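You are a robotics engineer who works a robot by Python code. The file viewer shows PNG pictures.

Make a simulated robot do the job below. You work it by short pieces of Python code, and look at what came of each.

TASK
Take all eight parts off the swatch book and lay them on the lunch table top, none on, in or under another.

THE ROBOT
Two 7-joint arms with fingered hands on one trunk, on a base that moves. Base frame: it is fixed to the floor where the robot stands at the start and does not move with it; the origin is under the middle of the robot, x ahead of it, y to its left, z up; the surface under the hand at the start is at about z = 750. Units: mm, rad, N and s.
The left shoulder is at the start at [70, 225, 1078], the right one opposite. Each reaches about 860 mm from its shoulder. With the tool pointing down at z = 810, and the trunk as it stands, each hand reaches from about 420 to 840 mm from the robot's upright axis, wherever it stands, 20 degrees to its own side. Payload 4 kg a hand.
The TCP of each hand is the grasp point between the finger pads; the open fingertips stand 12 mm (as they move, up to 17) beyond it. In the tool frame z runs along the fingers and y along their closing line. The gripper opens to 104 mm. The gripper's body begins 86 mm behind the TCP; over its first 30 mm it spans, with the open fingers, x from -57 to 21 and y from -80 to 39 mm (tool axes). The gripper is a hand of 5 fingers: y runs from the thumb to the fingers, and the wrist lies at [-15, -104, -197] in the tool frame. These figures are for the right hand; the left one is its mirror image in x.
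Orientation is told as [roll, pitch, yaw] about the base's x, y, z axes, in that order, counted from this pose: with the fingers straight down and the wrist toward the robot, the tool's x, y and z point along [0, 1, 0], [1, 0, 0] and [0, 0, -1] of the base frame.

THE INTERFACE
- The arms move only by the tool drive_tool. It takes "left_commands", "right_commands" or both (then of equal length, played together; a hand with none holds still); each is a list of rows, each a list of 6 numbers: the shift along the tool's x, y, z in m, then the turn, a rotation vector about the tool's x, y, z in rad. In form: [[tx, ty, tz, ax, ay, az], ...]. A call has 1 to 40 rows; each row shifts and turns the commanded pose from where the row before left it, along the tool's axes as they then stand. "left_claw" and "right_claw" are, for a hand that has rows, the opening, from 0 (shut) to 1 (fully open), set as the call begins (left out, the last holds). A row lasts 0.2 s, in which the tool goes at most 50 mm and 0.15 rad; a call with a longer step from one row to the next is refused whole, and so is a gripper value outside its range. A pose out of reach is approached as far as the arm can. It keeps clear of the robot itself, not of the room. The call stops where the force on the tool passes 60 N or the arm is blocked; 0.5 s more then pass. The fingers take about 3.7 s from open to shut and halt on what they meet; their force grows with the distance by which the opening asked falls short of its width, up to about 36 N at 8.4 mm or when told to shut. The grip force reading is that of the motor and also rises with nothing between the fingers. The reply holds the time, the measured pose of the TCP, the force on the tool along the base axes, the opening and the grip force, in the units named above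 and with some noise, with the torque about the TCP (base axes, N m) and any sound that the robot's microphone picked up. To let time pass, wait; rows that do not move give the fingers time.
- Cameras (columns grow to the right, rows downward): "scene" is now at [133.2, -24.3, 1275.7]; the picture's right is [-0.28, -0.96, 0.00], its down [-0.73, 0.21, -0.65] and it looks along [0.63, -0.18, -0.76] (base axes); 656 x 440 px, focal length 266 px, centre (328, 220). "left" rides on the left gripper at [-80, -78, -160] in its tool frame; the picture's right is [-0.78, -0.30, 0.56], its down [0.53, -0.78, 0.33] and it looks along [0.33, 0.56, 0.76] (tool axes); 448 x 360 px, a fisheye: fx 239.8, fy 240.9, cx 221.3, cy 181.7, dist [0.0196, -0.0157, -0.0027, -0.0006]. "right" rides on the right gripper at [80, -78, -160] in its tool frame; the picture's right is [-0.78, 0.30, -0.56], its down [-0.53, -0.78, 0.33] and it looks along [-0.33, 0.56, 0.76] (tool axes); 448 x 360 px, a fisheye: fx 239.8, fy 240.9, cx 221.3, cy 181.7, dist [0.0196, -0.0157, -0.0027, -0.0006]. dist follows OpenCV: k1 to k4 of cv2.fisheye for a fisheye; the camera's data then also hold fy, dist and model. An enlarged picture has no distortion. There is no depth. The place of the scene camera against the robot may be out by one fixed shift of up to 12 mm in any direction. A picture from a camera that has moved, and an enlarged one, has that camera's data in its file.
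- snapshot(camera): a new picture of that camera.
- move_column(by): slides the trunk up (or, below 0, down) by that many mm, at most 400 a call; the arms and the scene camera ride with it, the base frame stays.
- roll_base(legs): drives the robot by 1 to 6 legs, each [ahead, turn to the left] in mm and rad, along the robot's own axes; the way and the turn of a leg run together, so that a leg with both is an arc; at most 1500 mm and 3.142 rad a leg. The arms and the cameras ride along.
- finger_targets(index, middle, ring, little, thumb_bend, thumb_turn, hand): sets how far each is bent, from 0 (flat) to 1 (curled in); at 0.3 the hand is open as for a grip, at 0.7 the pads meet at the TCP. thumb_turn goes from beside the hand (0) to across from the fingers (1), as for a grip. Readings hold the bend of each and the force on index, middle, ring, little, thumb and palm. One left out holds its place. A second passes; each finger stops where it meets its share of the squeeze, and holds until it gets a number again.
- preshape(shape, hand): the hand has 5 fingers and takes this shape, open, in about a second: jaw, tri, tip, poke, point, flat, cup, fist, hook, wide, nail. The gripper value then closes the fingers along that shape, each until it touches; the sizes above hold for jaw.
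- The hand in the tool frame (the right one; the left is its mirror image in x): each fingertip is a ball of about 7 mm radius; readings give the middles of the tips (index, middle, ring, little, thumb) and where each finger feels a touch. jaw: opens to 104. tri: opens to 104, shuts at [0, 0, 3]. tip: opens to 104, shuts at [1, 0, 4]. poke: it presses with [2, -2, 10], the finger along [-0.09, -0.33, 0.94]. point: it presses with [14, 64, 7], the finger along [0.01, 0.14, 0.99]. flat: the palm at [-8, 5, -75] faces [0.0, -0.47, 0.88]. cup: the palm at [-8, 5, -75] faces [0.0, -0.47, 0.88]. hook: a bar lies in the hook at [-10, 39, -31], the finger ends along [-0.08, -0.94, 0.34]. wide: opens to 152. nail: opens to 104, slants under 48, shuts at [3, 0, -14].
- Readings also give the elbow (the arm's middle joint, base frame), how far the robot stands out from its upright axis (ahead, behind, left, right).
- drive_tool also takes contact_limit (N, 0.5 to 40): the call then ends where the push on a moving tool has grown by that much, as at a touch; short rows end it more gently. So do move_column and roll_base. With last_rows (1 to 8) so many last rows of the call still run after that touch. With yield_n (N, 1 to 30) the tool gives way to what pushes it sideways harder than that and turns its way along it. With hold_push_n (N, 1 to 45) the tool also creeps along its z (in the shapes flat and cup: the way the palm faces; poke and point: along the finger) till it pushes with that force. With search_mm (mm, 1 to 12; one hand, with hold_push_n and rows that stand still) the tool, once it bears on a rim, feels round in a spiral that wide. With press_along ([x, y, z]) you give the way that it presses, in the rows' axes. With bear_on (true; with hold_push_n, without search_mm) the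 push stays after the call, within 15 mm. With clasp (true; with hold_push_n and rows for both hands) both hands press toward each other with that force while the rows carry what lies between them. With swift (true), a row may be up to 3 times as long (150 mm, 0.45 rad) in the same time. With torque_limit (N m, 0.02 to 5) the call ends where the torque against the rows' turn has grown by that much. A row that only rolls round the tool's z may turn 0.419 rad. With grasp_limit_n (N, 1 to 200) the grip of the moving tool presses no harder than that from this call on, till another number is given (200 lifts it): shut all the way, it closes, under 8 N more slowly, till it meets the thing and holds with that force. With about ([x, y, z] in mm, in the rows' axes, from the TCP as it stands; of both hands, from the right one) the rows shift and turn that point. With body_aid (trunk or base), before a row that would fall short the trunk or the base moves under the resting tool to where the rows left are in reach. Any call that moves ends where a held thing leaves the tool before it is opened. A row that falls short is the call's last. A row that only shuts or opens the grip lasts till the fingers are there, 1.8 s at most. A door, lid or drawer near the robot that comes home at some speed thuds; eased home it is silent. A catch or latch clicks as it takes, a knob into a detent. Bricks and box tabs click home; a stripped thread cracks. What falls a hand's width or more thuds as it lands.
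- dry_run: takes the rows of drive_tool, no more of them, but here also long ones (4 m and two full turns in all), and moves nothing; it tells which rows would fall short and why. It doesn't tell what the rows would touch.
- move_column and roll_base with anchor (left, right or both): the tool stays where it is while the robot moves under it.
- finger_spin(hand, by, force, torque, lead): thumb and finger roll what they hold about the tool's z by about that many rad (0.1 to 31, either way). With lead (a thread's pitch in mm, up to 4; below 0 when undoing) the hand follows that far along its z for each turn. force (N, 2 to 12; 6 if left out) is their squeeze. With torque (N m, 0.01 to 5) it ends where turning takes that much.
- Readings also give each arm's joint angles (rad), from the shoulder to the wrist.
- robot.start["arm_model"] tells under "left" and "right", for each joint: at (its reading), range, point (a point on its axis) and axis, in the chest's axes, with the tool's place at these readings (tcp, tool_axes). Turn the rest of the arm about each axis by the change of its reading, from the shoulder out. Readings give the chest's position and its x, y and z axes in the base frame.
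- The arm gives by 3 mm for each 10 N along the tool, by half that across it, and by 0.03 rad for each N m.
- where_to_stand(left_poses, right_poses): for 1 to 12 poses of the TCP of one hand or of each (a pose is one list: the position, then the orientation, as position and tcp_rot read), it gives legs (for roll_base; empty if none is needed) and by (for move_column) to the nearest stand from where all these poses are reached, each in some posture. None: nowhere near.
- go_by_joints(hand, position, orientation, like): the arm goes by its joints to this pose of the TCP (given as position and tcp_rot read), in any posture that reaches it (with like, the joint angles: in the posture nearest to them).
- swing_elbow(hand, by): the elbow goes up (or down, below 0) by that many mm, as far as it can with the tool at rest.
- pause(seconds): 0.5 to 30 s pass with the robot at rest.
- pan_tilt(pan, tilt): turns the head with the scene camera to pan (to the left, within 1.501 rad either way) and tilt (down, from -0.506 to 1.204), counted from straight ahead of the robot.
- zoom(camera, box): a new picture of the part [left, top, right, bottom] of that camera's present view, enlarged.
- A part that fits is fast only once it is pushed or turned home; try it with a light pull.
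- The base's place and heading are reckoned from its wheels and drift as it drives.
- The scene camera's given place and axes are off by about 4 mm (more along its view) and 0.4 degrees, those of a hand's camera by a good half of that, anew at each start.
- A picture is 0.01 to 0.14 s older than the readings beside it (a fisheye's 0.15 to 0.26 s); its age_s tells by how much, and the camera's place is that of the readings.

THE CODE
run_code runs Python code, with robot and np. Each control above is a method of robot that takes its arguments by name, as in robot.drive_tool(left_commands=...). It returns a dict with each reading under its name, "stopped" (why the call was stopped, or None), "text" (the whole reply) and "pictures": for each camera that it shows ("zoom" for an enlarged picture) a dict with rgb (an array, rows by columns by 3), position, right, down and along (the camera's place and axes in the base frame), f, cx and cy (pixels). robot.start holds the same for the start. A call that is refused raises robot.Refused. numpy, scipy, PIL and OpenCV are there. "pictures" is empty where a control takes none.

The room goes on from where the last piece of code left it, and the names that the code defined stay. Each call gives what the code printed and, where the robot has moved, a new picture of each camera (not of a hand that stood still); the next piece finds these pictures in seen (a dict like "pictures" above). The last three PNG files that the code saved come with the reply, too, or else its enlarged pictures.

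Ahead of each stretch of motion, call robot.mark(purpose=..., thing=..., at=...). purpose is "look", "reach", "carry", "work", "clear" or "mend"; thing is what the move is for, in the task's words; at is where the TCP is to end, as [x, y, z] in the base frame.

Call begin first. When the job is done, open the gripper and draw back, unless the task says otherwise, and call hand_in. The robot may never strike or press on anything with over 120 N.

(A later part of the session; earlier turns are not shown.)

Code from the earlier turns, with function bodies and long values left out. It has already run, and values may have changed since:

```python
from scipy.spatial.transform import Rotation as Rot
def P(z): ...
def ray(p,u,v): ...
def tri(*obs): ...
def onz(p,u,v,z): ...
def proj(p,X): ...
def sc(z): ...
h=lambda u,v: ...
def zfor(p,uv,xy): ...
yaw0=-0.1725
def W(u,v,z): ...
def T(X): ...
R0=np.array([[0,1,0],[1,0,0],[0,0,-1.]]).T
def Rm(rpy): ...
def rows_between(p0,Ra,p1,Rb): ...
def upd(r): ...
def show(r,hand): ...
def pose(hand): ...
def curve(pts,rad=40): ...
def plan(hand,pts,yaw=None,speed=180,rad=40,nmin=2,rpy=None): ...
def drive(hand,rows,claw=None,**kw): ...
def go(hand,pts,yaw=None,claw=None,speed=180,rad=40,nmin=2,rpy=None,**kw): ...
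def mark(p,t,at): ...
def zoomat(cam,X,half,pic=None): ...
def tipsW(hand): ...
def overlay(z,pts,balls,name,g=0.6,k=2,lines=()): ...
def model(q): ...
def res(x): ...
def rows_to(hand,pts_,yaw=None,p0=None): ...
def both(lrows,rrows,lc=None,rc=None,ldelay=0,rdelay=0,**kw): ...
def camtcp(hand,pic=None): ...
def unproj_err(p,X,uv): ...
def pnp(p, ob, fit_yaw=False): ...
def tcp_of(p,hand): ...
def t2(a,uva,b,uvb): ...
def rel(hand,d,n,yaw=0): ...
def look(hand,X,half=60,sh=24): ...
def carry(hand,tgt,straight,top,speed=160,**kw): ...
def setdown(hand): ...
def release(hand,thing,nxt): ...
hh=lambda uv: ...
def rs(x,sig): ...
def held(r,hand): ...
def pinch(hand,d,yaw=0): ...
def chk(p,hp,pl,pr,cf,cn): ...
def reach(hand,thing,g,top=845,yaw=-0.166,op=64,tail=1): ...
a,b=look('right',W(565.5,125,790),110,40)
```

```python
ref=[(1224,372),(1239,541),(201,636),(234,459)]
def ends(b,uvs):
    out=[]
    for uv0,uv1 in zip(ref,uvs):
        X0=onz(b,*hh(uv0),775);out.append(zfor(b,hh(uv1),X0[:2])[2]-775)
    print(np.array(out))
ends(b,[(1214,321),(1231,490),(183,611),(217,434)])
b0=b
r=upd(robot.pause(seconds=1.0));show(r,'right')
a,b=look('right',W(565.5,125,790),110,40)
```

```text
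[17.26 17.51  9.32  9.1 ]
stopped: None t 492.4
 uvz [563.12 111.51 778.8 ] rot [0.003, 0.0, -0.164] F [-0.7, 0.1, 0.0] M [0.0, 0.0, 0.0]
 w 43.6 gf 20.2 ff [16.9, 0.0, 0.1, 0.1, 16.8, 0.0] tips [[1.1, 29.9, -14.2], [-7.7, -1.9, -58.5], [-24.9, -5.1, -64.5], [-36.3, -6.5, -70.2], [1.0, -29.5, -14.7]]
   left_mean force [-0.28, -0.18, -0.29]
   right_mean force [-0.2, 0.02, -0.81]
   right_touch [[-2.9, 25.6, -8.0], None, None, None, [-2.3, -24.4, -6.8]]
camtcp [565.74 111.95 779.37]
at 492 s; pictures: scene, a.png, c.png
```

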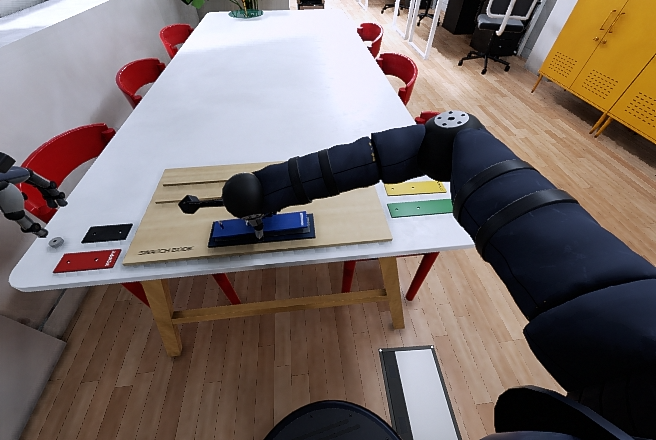

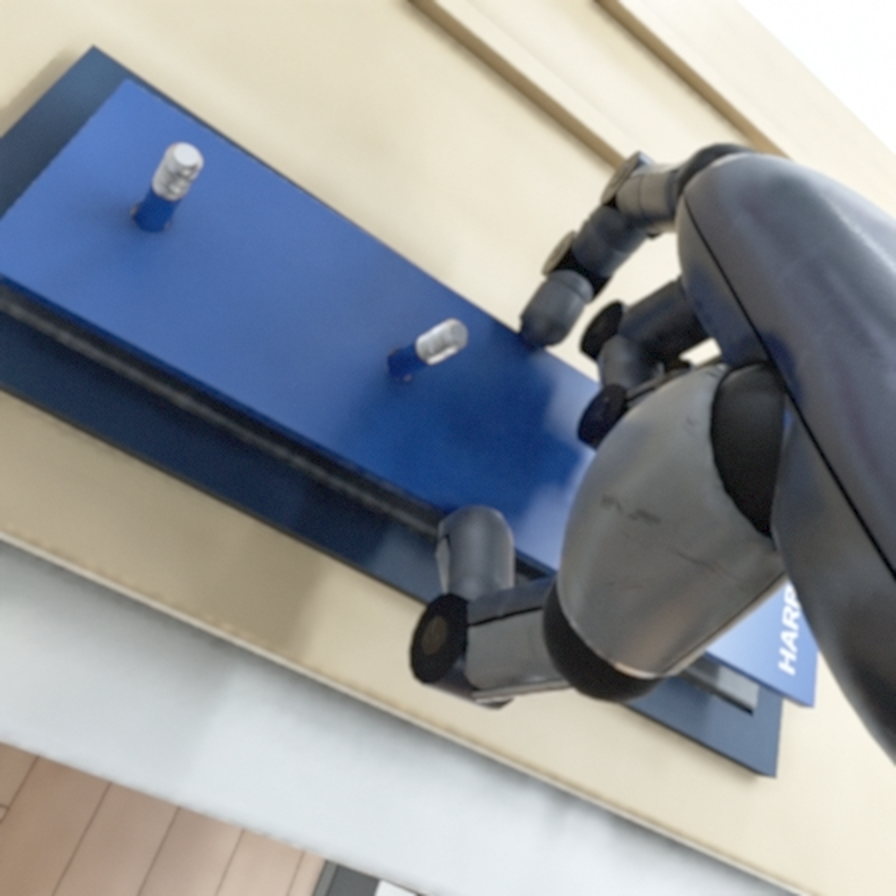

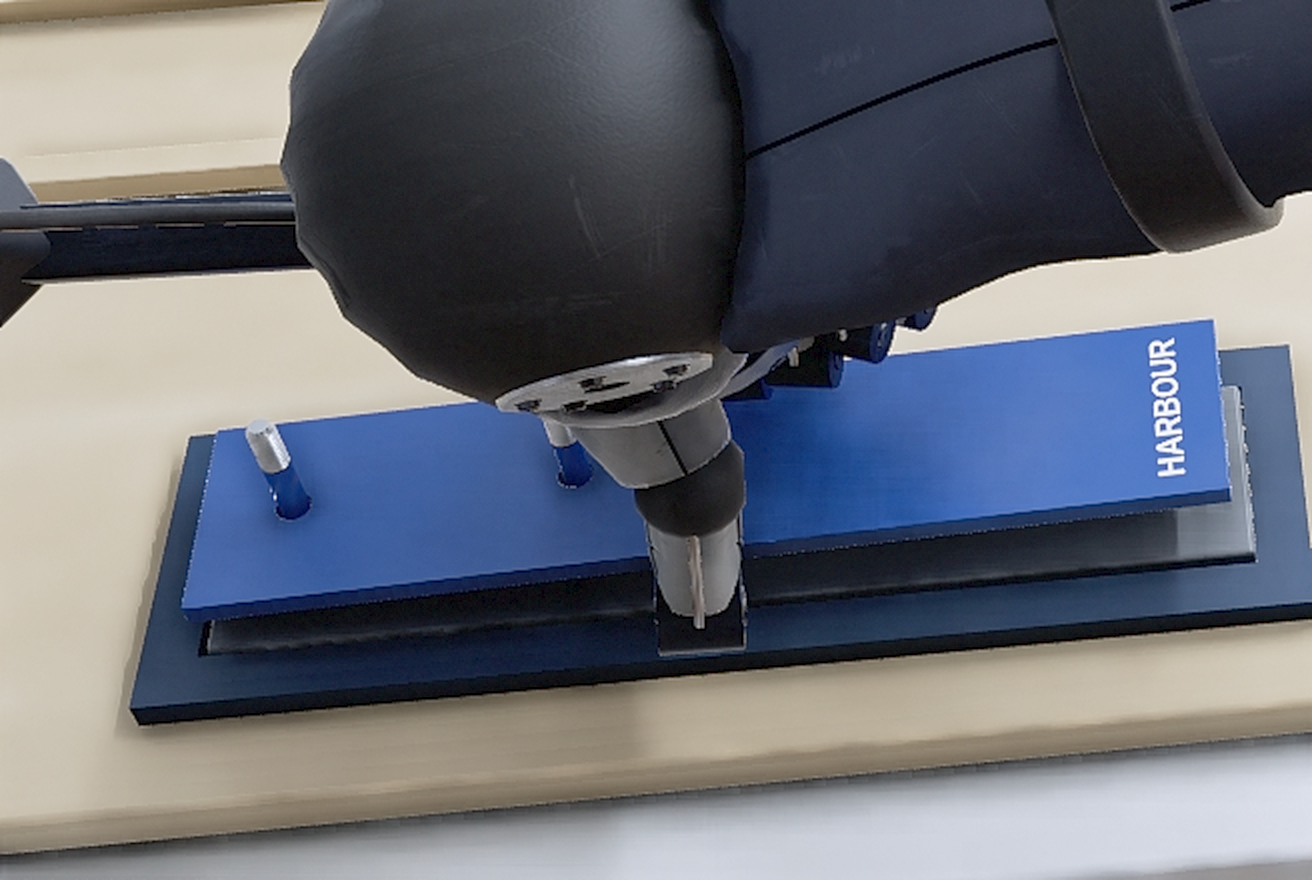

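```python
p,R=pose('right')
Q=R@Rot.from_rotvec([0,0.03,0]).as_matrix()
rpy=list(Rot.from_matrix(Q@R0.T).as_euler('xyz'))
rows=plan('right',[p+W(0,0.2,21)],rpy=rpy,nmin=7)+[[0.]*6]
r=drive('right',rows,contact_limit=3)
a,b=look('right',W(565.5,125,790),110,40)
```

```text
stopped: None t 494.2
 uvz [564.87 111.92 801.3 ] rot [0.038, 0.001, -0.164] F [1.0, -0.3, -0.9] M [0.0, 0.01, 0.01]
 w 43.6 gf 19.7 ff [18.9, 0.1, 0.0, 0.0, 18.9, 0.0] tips [[1.7, 29.9, -12.7], [-7.7, -1.9, -58.5], [-24.6, -3.9, -65.1], [-36.2, -4.8, -70.9], [1.0, -28.3, -13.8]]
   right_touch [[-2.3, 25.8, -7.5], None, None, None, [-1.5, -23.7, -6.3]]
   right joints allow a turn about the tool's z of [1.745, -1.047]
camtcp [566.15 112.17 801.07]
at 494 s; pictures: scene, right, a.png, c.png
```

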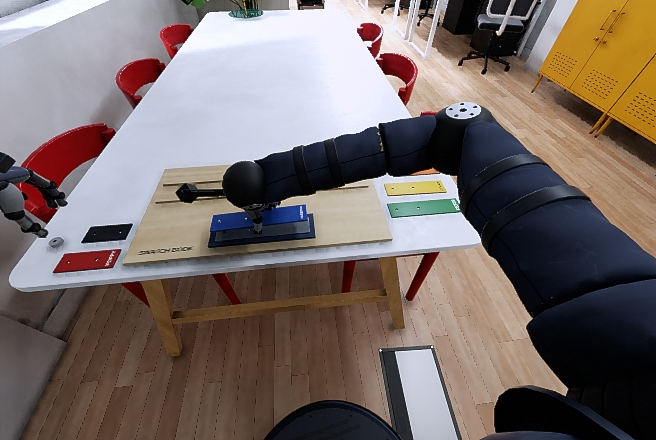

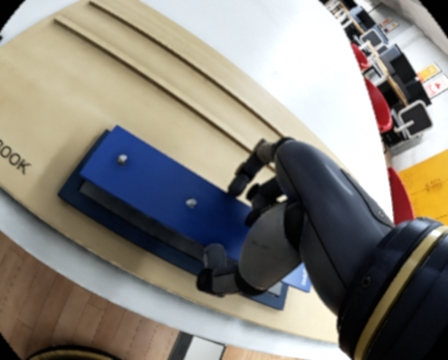

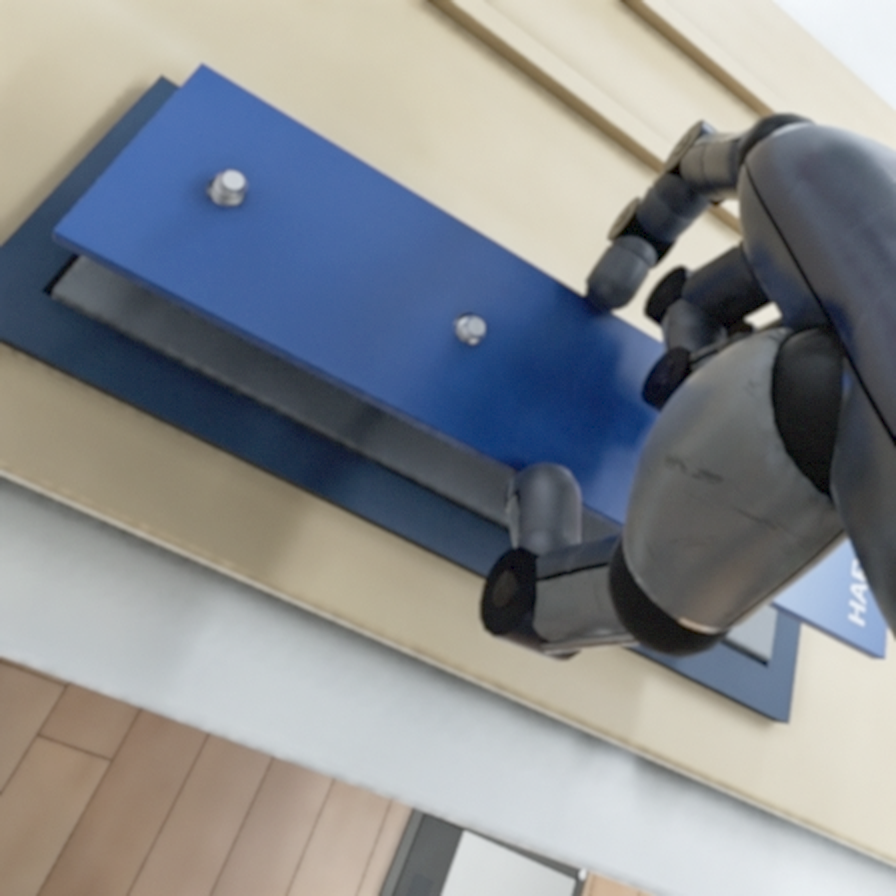

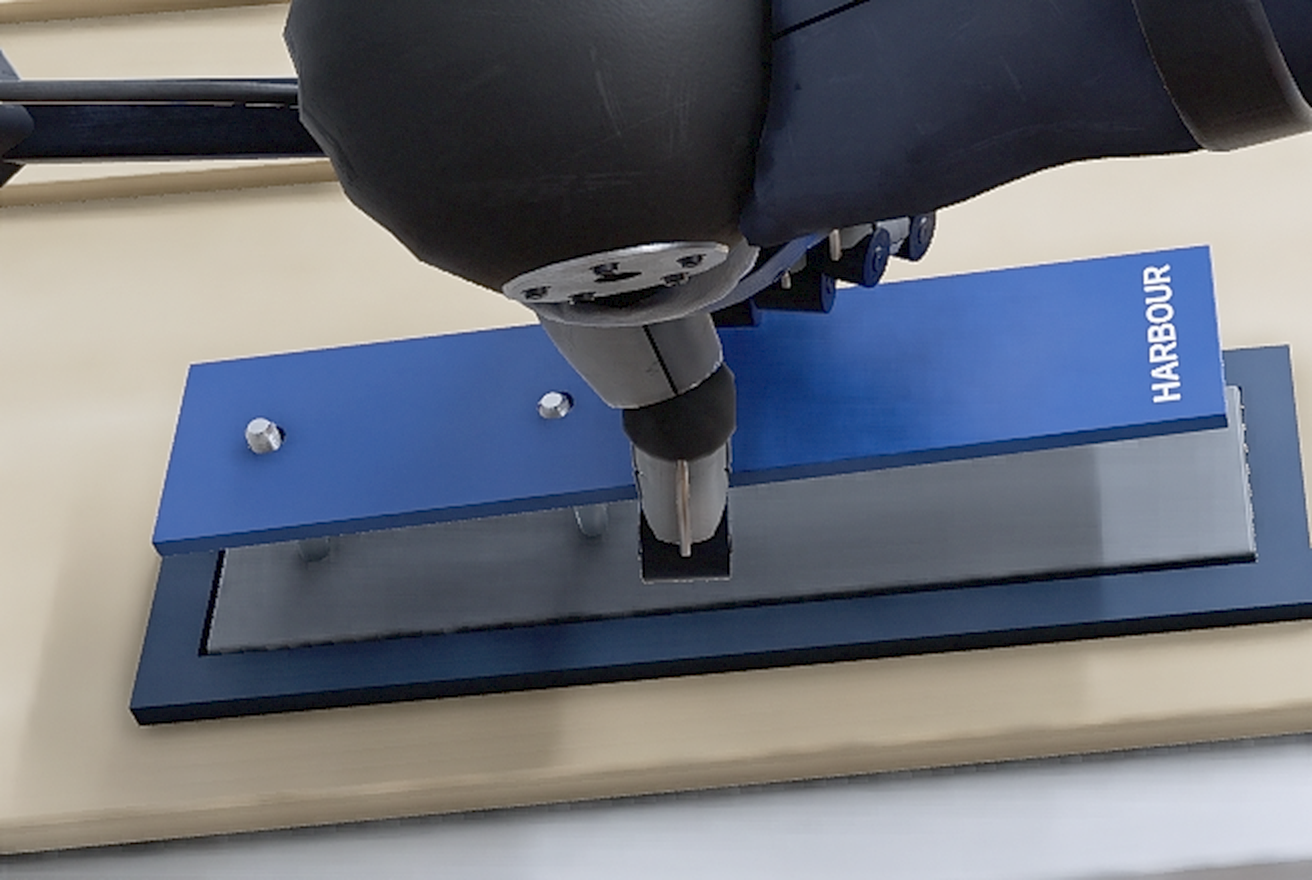

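```python
ends(b,[(1209,246),(1226,415),(153,543),(191,365)])
r=drive('right',rel('right',(0,0,26),7)+[[0]*6],contact_limit=3)
a,b=look('right',W(565.5,125,790),110,40)
```

```text
[41.19 41.77 31.28 30.91]
stopped: None t 496.0
 uvz [564.31 112.84 826.6 ] rot [0.038, 0.001, -0.164] F [-0.3, -0.6, -0.5] M [-0.01, 0.0, 0.01]
 w 43.6 gf 20.0 ff [19.1, 0.0, 0.2, 0.1, 18.8, 0.0] tips [[1.7, 29.9, -12.7], [-7.7, -1.9, -58.5], [-24.6, -3.9, -65.1], [-36.2, -4.8, -70.9], [1.0, -28.3, -13.8]]
   right_touch [[-2.8, 26.3, -7.4], None, None, None, [-1.7, -24.3, -5.8]]
   right joints allow a turn about the tool's z of [1.745, -1.047]
camtcp [565.56 112.2  826.4 ]
at 496 s; pictures: scene, right, a.png, c.png
```

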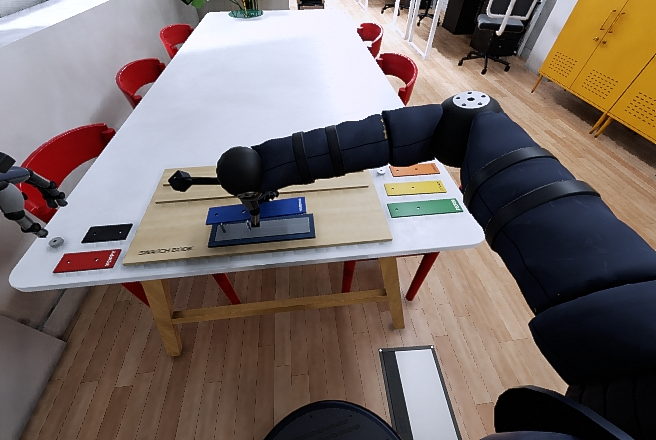

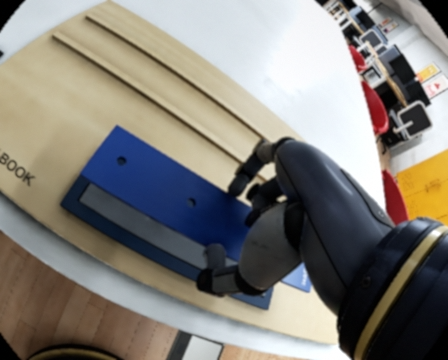

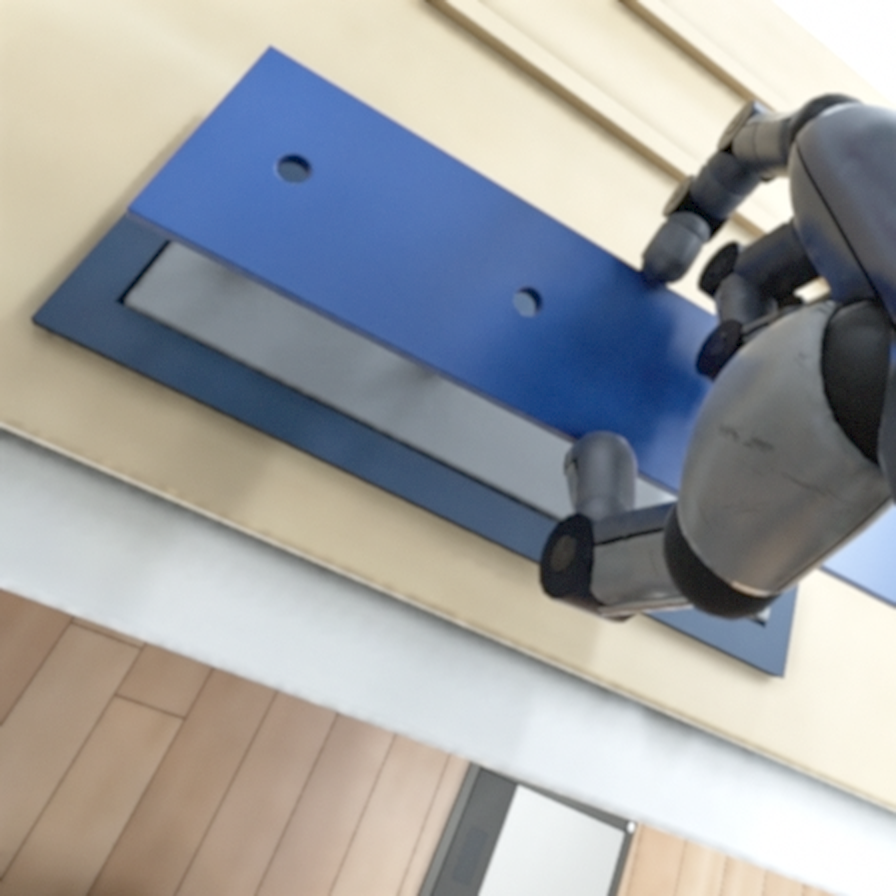

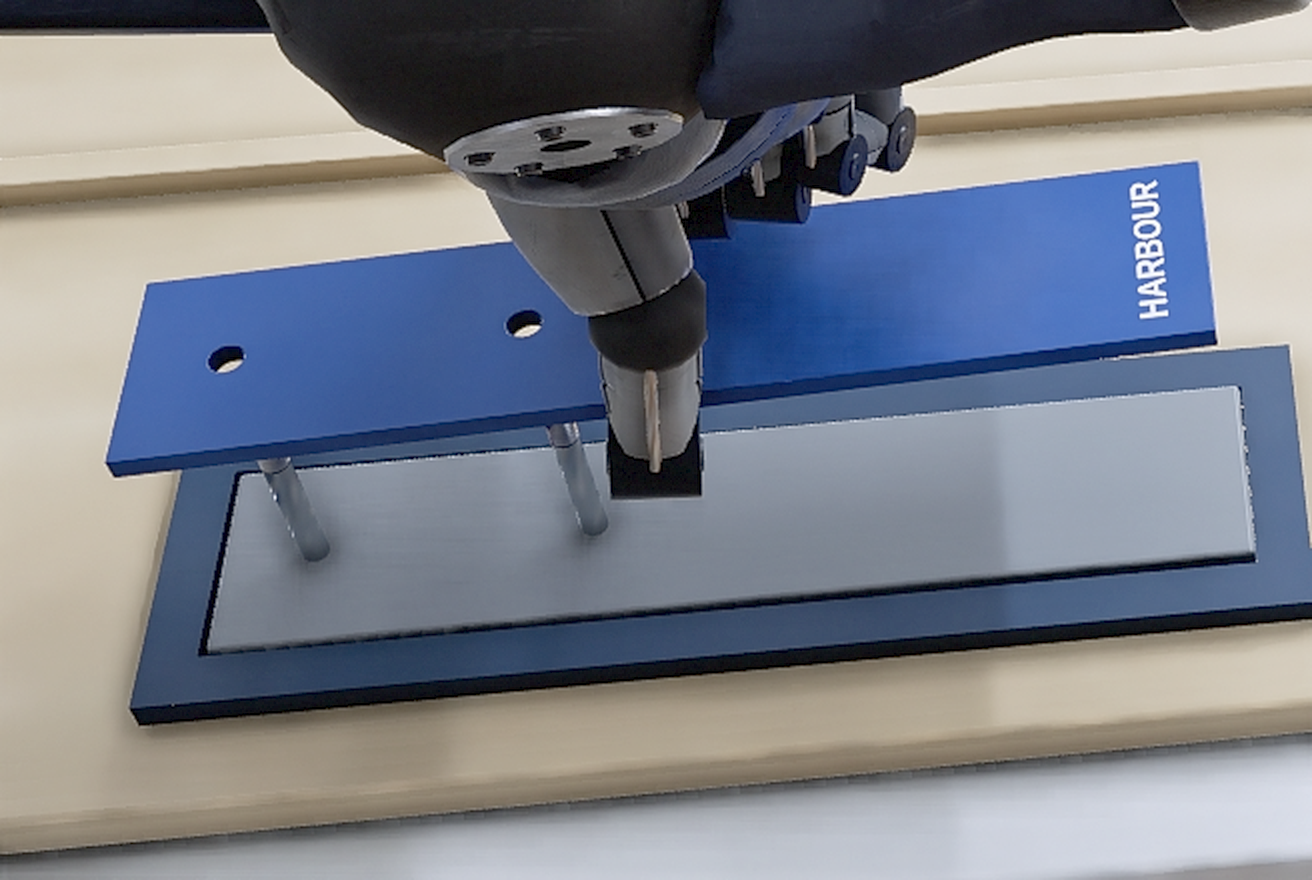

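```python
ends(b,[(1198,162),(1215,331),(107,462),(148,283)])
p,R=pose('right');htgt=W(531,-316.5,745)
mark('carry','blue swatch HARBOUR to the lunch table top',htgt)
rows=plan('right',[p+W(0,-30,15),htgt+[0,0,75],htgt+[0,0,11]],rpy=[0.07,0,yaw0],rad=[(25,40),(60,38)],speed=140)
d=robot.dry_run(right_commands=rows);print(len(rows),d['text']);assert 'every row is in reach' in d['text']
r=drive('right',rows)
a,b=look('right',pose('right')[0],150,62)
```

```text
[66.59 67.44 57.12 56.68]
26 every row is in reach
right fingertips at the last pose, as now bent (base frame): [[497.0, -408.0, 771.0], [464.0, -415.0, 817.0], [459.0, -432.0, 822.0], [455.0, -444.0, 827.0], [440.0, -399.0, 772.0]]
stopped: None t 501.7
 uvz [ 529.26 -317.57  758.9 ] rot [0.064, 0.003, -0.176] F [1.0, -0.3, 0.4] M [0.02, 0.02, 0.01]
 w 43.6 gf 20.3 ff [19.2, 0.1, 0.1, 0.0, 19.7, 0.1] tips [[1.7, 29.9, -12.7], [-7.7, -1.9, -58.5], [-24.6, -3.9, -65.1], [-36.2, -4.8, -70.9], [1.0, -28.3, -13.8]]
   right_touch [[-2.6, 27.1, -6.4], None, None, None, [-1.9, -22.5, -6.8]]
   right joints allow a turn about the tool's z of [5.585, -0.349]
camtcp [ 531.21 -315.88  757.28]
at 502 s; pictures: scene, right, a.png, c.png
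```

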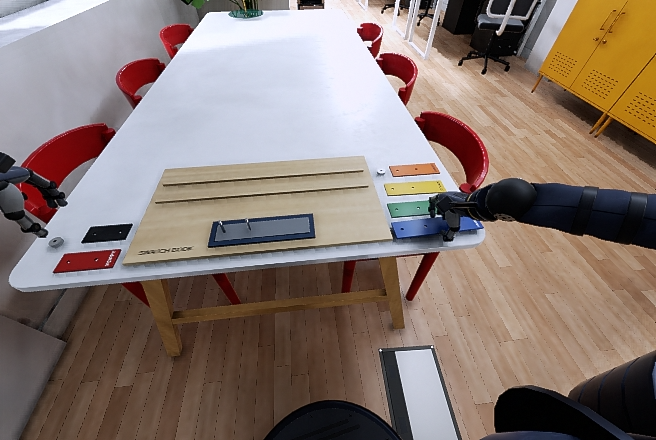

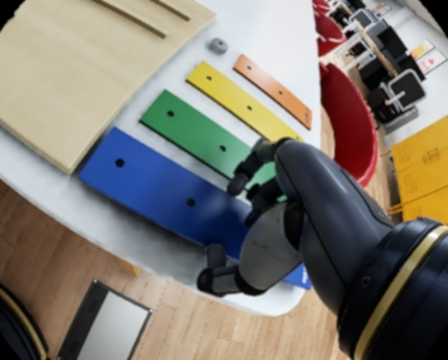

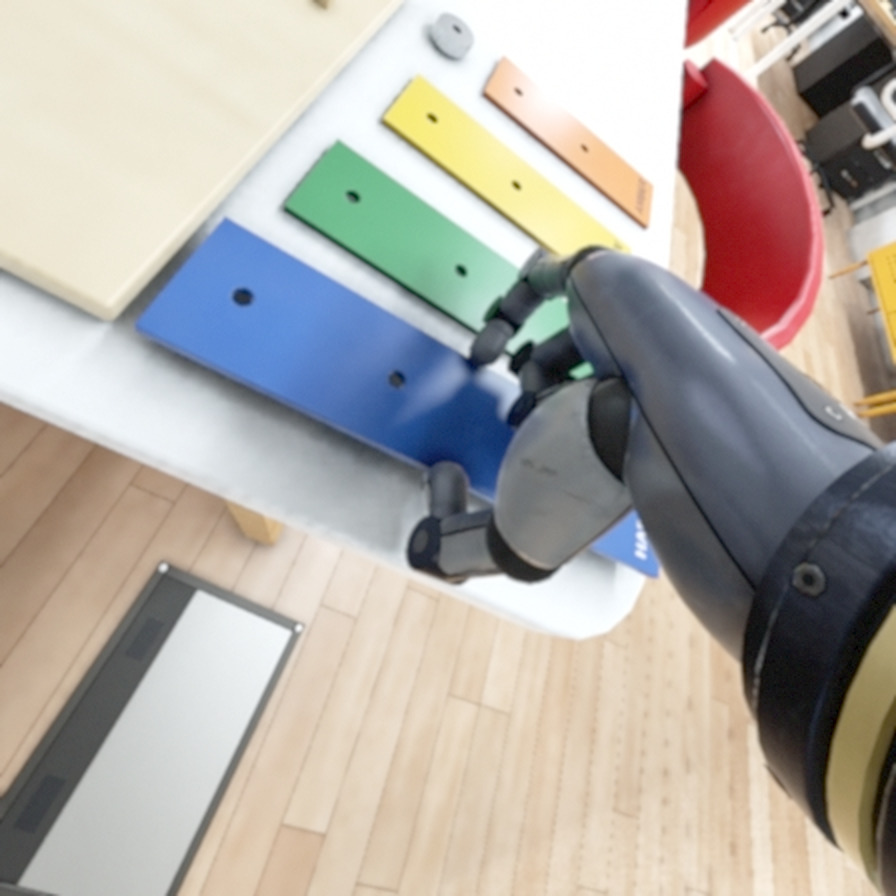

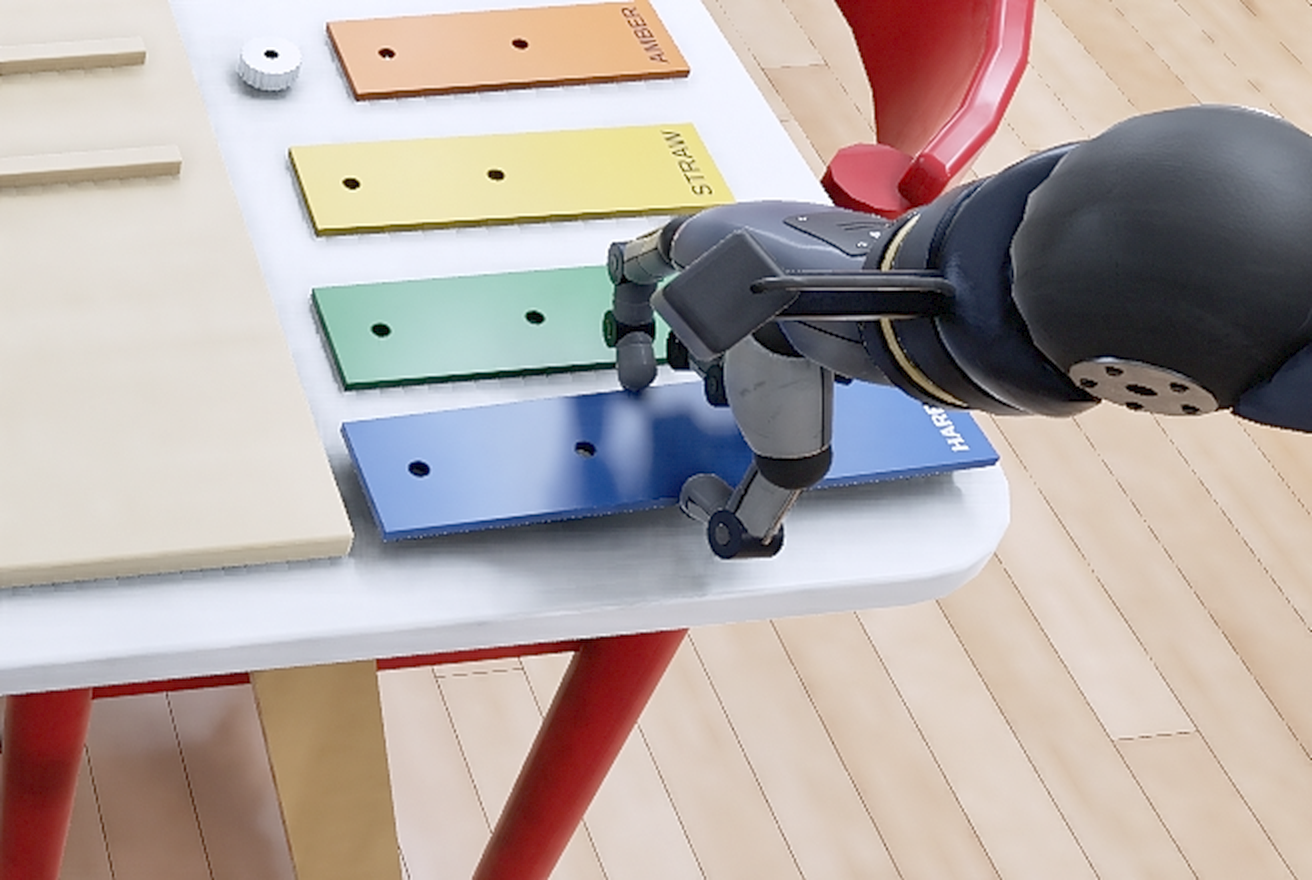

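```python
print(t2(a,(226,218),b,(342,423)),t2(a,(136,323),b,(386,533)),t2(a,(108,320),b,(354,535)))
r=drive('right',rel('right',(0,0,-3),1)*2+rel('right',(0,0,-1.3),1)*9,contact_limit=2.5)
a,b=look('right',pose('right')[0],150,62)
```

```text
[ 555.32 -206.71  763.21    0.12] [ 506.06 -207.79  764.29    0.66] [ 506.59 -199.19  760.34    1.83]
stopped: stopped in row 9 (right hand): the force on the tool changed by as much as was asked; the commanded pose now lies on the row's line, as far along as the tool got t 504.0
 uvz [ 530.26 -319.22  747.  ] rot [0.063, 0.0, -0.175] F [-0.7, 0.3, 0.8] M [0.02, -0.03, 0.01]
 w 45.7 gf 19.9 ff [21.3, 0.0, 0.0, 0.1, 21.0, 0.0] tips [[1.7, 29.7, -12.8], [-7.7, -1.9, -58.5], [-24.6, -3.9, -65.1], [-36.2, -4.8, -70.9], [1.0, -28.3, -13.8]]
   right_touch [[-2.9, 25.8, -7.2], None, None, None, [-1.8, -24.0, -5.5]]
   right joints allow a turn about the tool's z of [5.585, -0.349]
   stopped in row 9 (right hand) the force on the tool changed by as much as was asked; the commanded pose now lies on the row's line, as far along as the tool got
camtcp [ 531.8  -317.21  746.13]
at 504 s; pictures: scene, right, a.png, c.png
```

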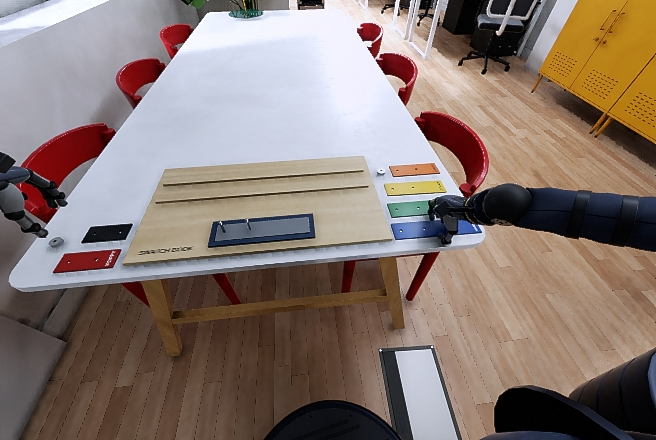

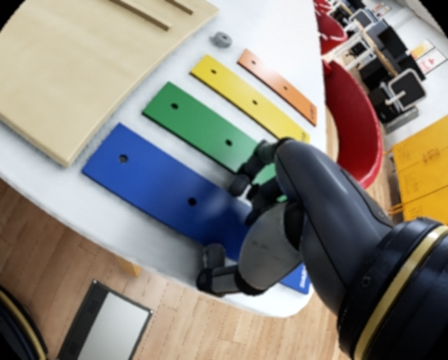

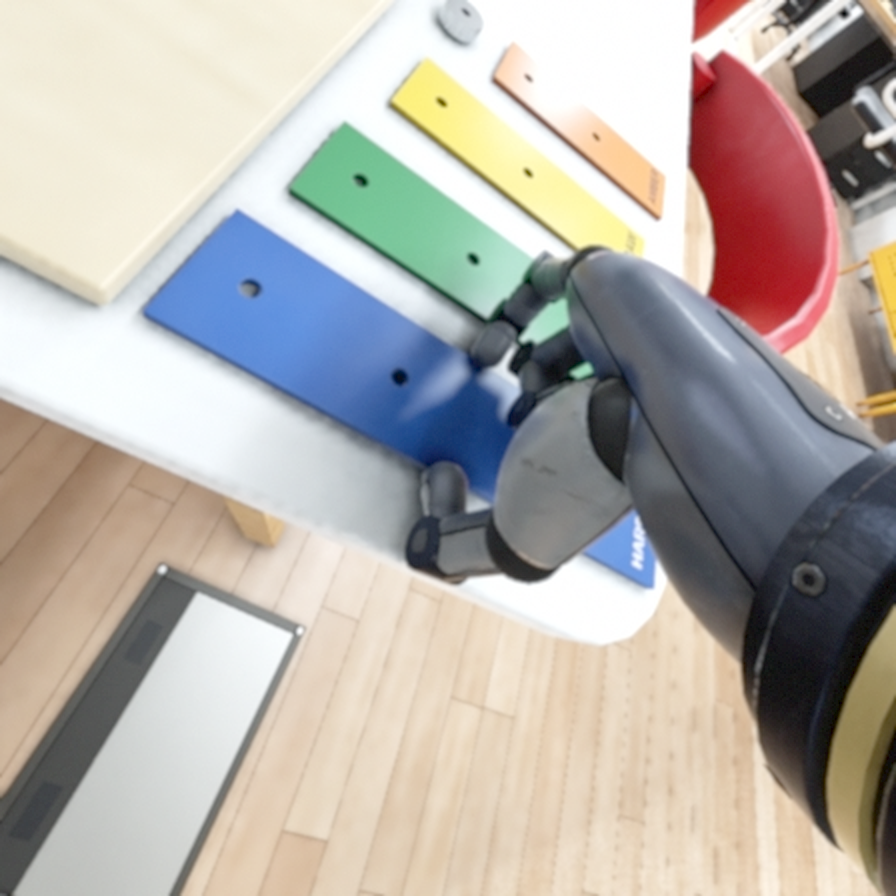

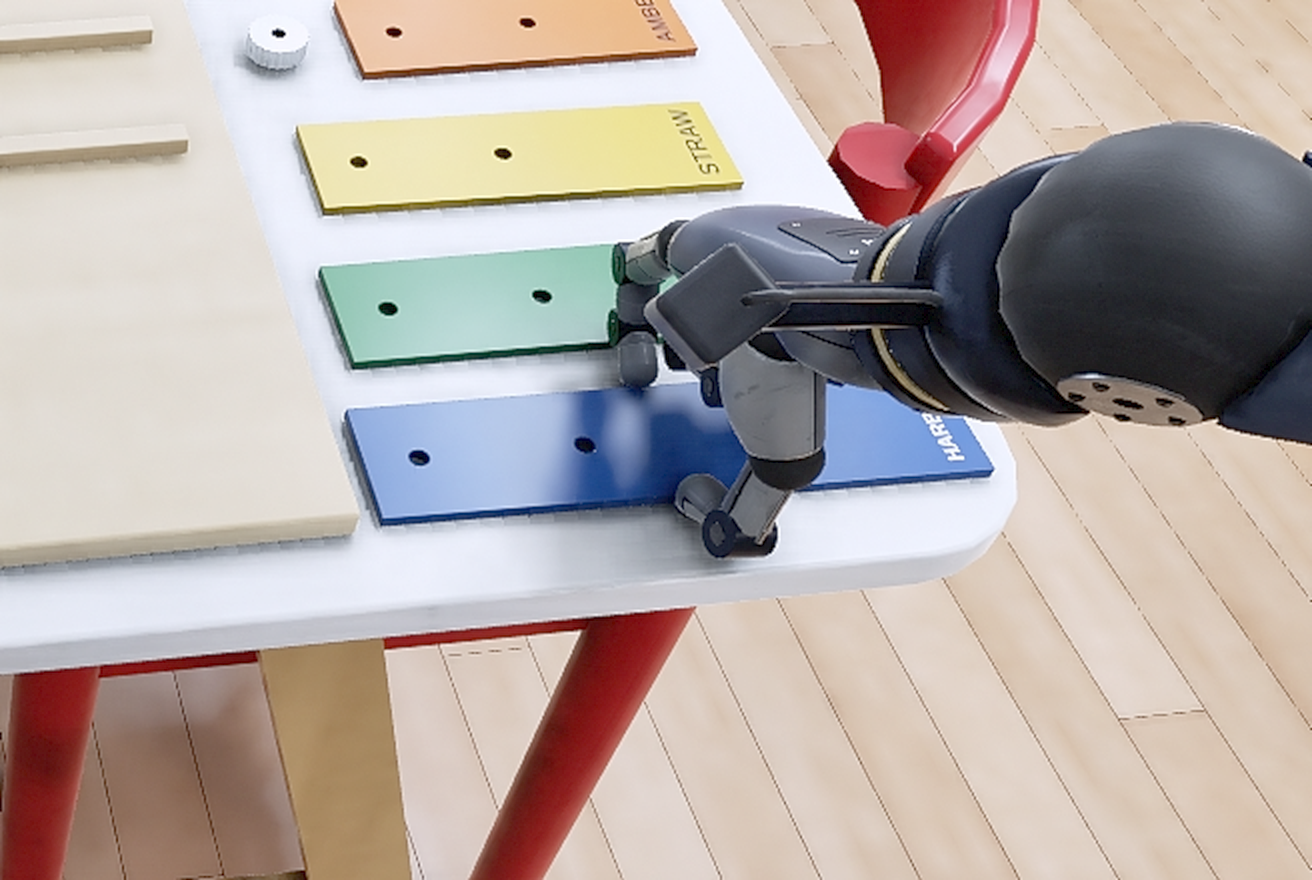

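```python
rrest=W(500,-330,910)
mark('clear','blue swatch HARBOUR',rrest)
r=drive('right',[[0]*6],claw=50.5/104)
p,R=pose('right')
fr=[0.04,0.12,0.24,0.39,0.55,0.71,0.85,0.95,1.0]
pts_=[np.r_[(p+(rrest-p)*max(0,(f-0.24)/0.76)**1.5)[:2],p[2]+(rrest[2]-p[2])*f] for f in fr]
if max(r['right_finger forces'])<1.5:
    r=drive('right',rows_to('right',pts_)+[[0.]*6],claw=1.0)
f1=sc(robot.zoom(camera='scene',box=[355,150,505,250]));f2=sc(robot.zoom(camera='scene',box=[15,200,150,290]));f3=sc(robot.zoom(camera='scene',box=[195,190,325,270]))
for z,n in ((f1,'a'),(f2,'b'),(f3,'c')): overlay(z,[],[],n+'.png',g=0.9)
```

```text
stopped: None t 504.9
 uvz [ 531.85 -317.83  747.5 ] rot [0.063, -0.002, -0.175] F [-0.4, -0.9, 3.5] M [0.02, -0.11, -0.02]
 w 51.6 gf 0.1 ff [3.4, 0.0, 0.1, 0.0, 0.0, 0.1] tips [[0.9, 30.8, -10.2], [-7.7, -1.9, -58.5], [-24.6, -3.9, -65.1], [-36.2, -4.8, -70.9], [1.3, -31.5, -13.0]]
   left_mean force [0.06, 0.33, -0.39]
   right_mean force [-0.14, -0.31, 2.32]
   right_touch [[3.1, 28.5, -2.4], None, None, None, None]
   right joints allow a turn about the tool's z of [5.585, -0.349]
at 505 s; pictures: scene, right, a.png, b.png, c.png
```

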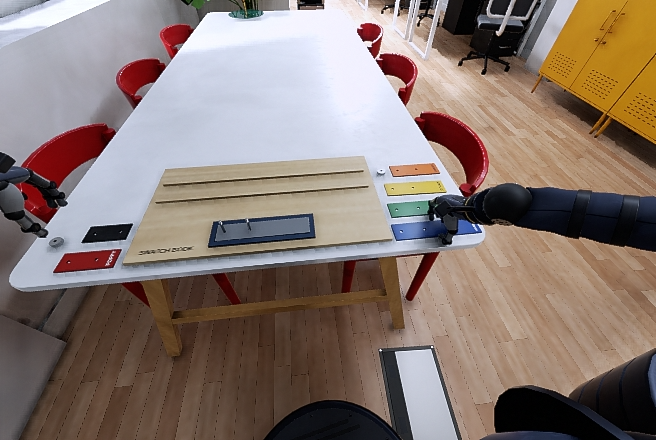

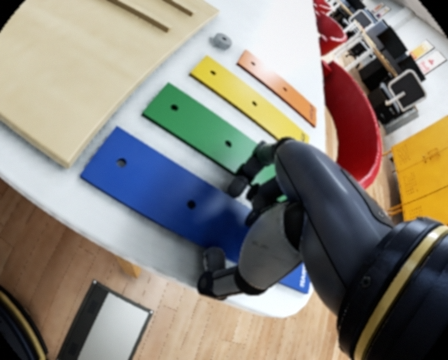

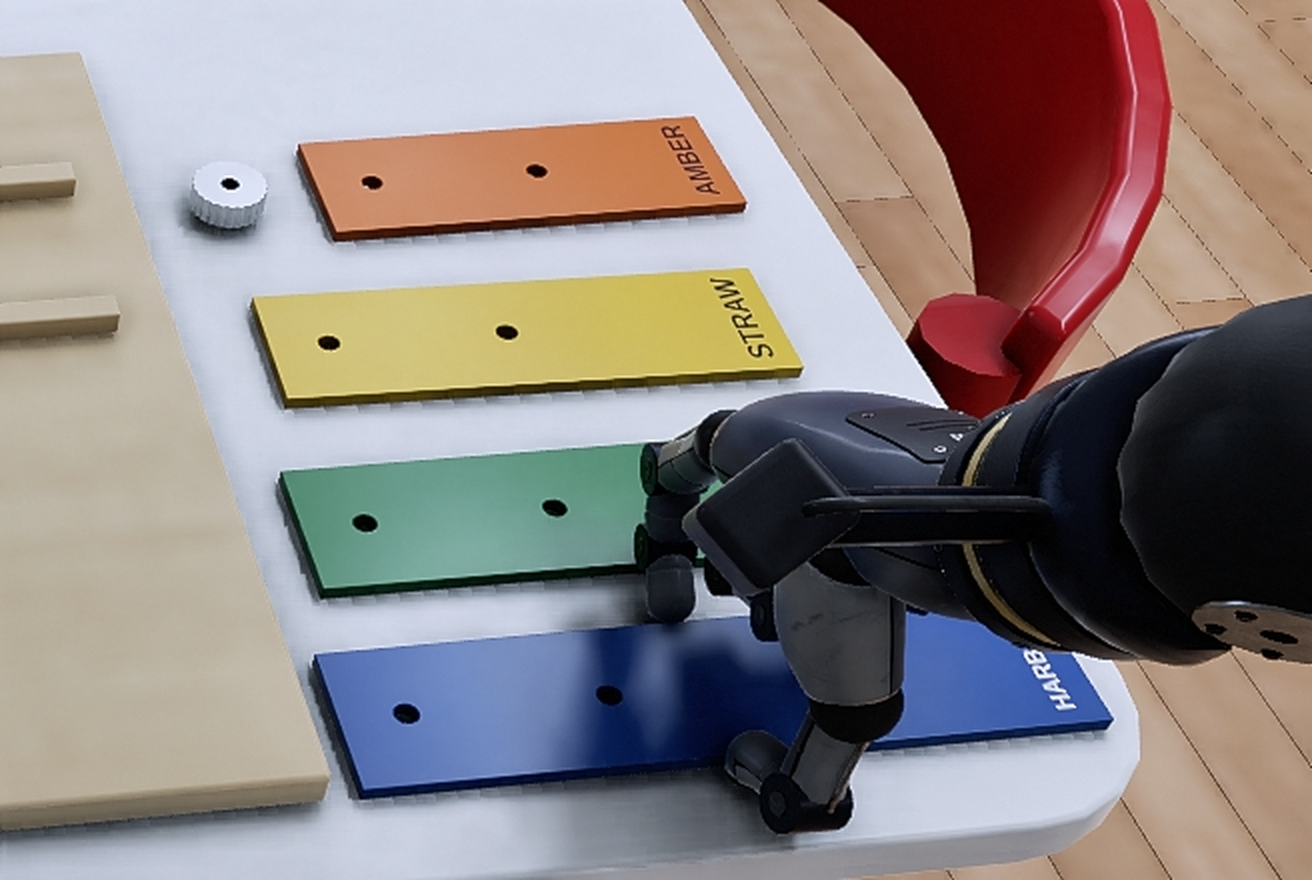

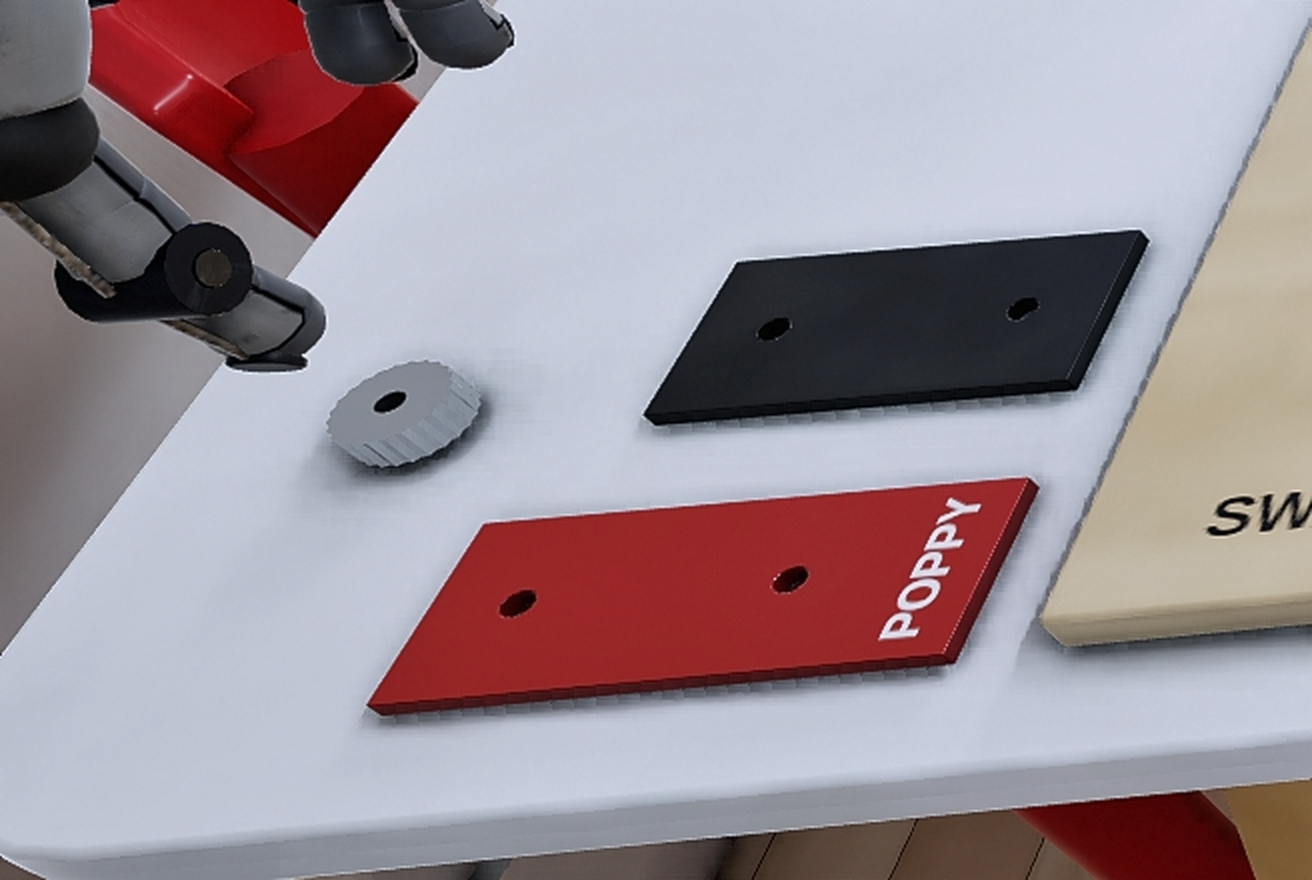

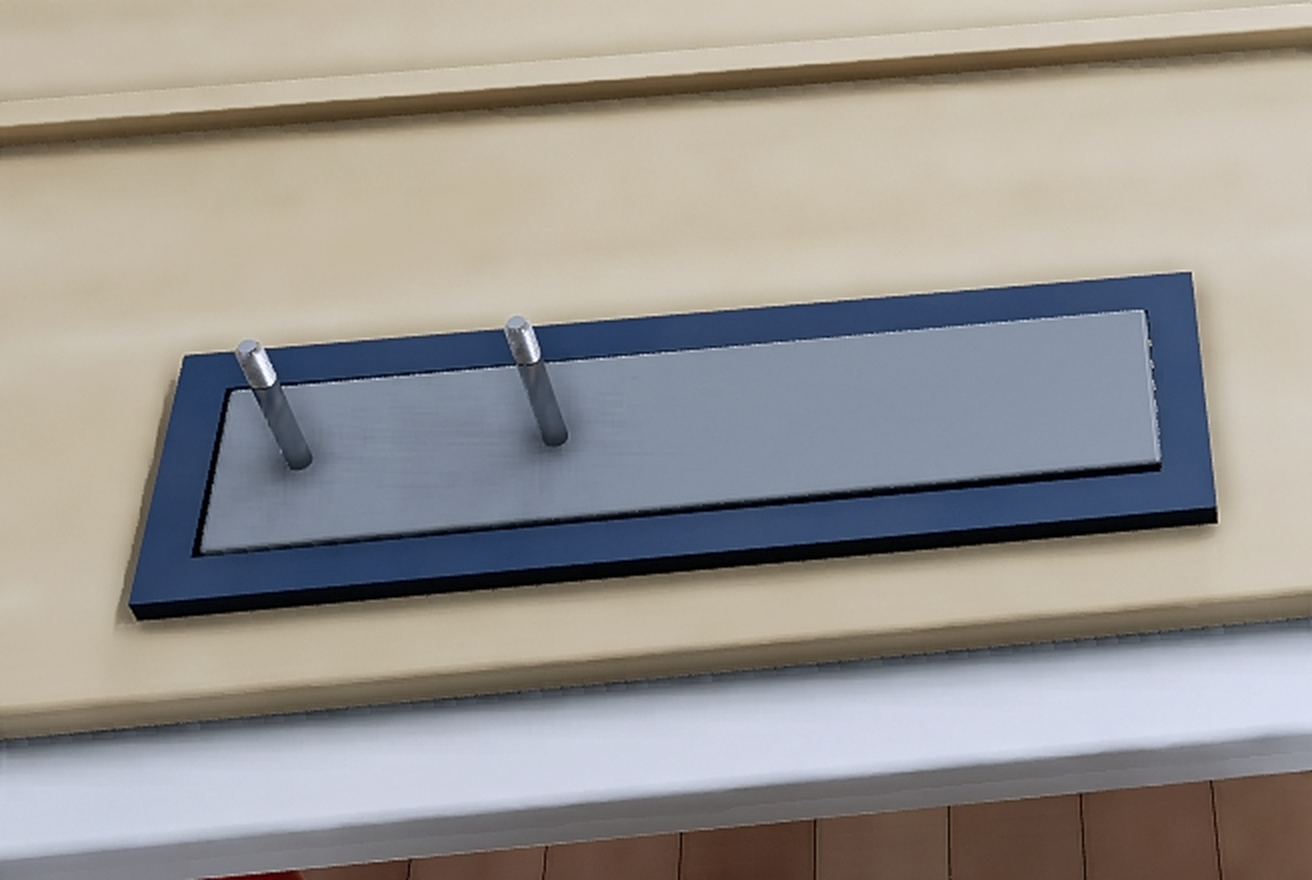

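```python
r=drive('right',rel('right',(0,0,20),2))
p,R=pose('right')
r=go('right',[p+[0,0,70],rrest],yaw=yaw0,claw=1.0,rad=[(50,50)],nmin=8)
f1=sc(robot.zoom(camera='scene',box=[355,150,505,250]));f2=zoomat('right',W(640,-317,755),90);f3=sc(robot.zoom(camera='scene',box=[0,110,520,330]))
for z,n in ((f1,'a'),(f2,'b'),(f3,'c')): overlay(z,[],[],n+'.png',g=0.9)
```

```text
stopped: None t 505.8
 uvz [ 530.56 -319.17  766.2 ] rot [0.063, 0.001, -0.175] F [0.4, 0.0, 0.2] M [0.0, 0.05, 0.03]
 w 51.1 gf 0.0 ff [0.1, 0.0, 0.1, 0.0, 0.0, 0.1] tips [[-0.6, 32.3, -12.0], [-8.2, -4.1, -50.8], [-24.7, -6.4, -58.9], [-36.9, -6.8, -65.2], [0.1, -32.4, -12.3]]
   right joints allow a turn about the tool's z of [5.585, -0.349]
stopped: None t 507.8
 uvz [ 501.04 -329.79  911.5 ] rot [-0.001, 0.001, -0.17] F [-0.1, 0.6, 0.2] M [-0.03, -0.04, -0.03]
 w 98.9 gf 0.0 ff [0.1, 0.0, 0.0, 0.0, 0.0, 0.0] tips [[0.1, 58.6, 1.3], [-8.8, -4.5, -48.5], [-25.0, -7.0, -56.4], [-36.0, -8.4, -61.7], [1.1, -59.2, 1.3]]
   right joints allow a turn about the tool's z of [5.585, -0.349]
at 508 s; pictures: scene, right, a.png, b.png, c.png
```

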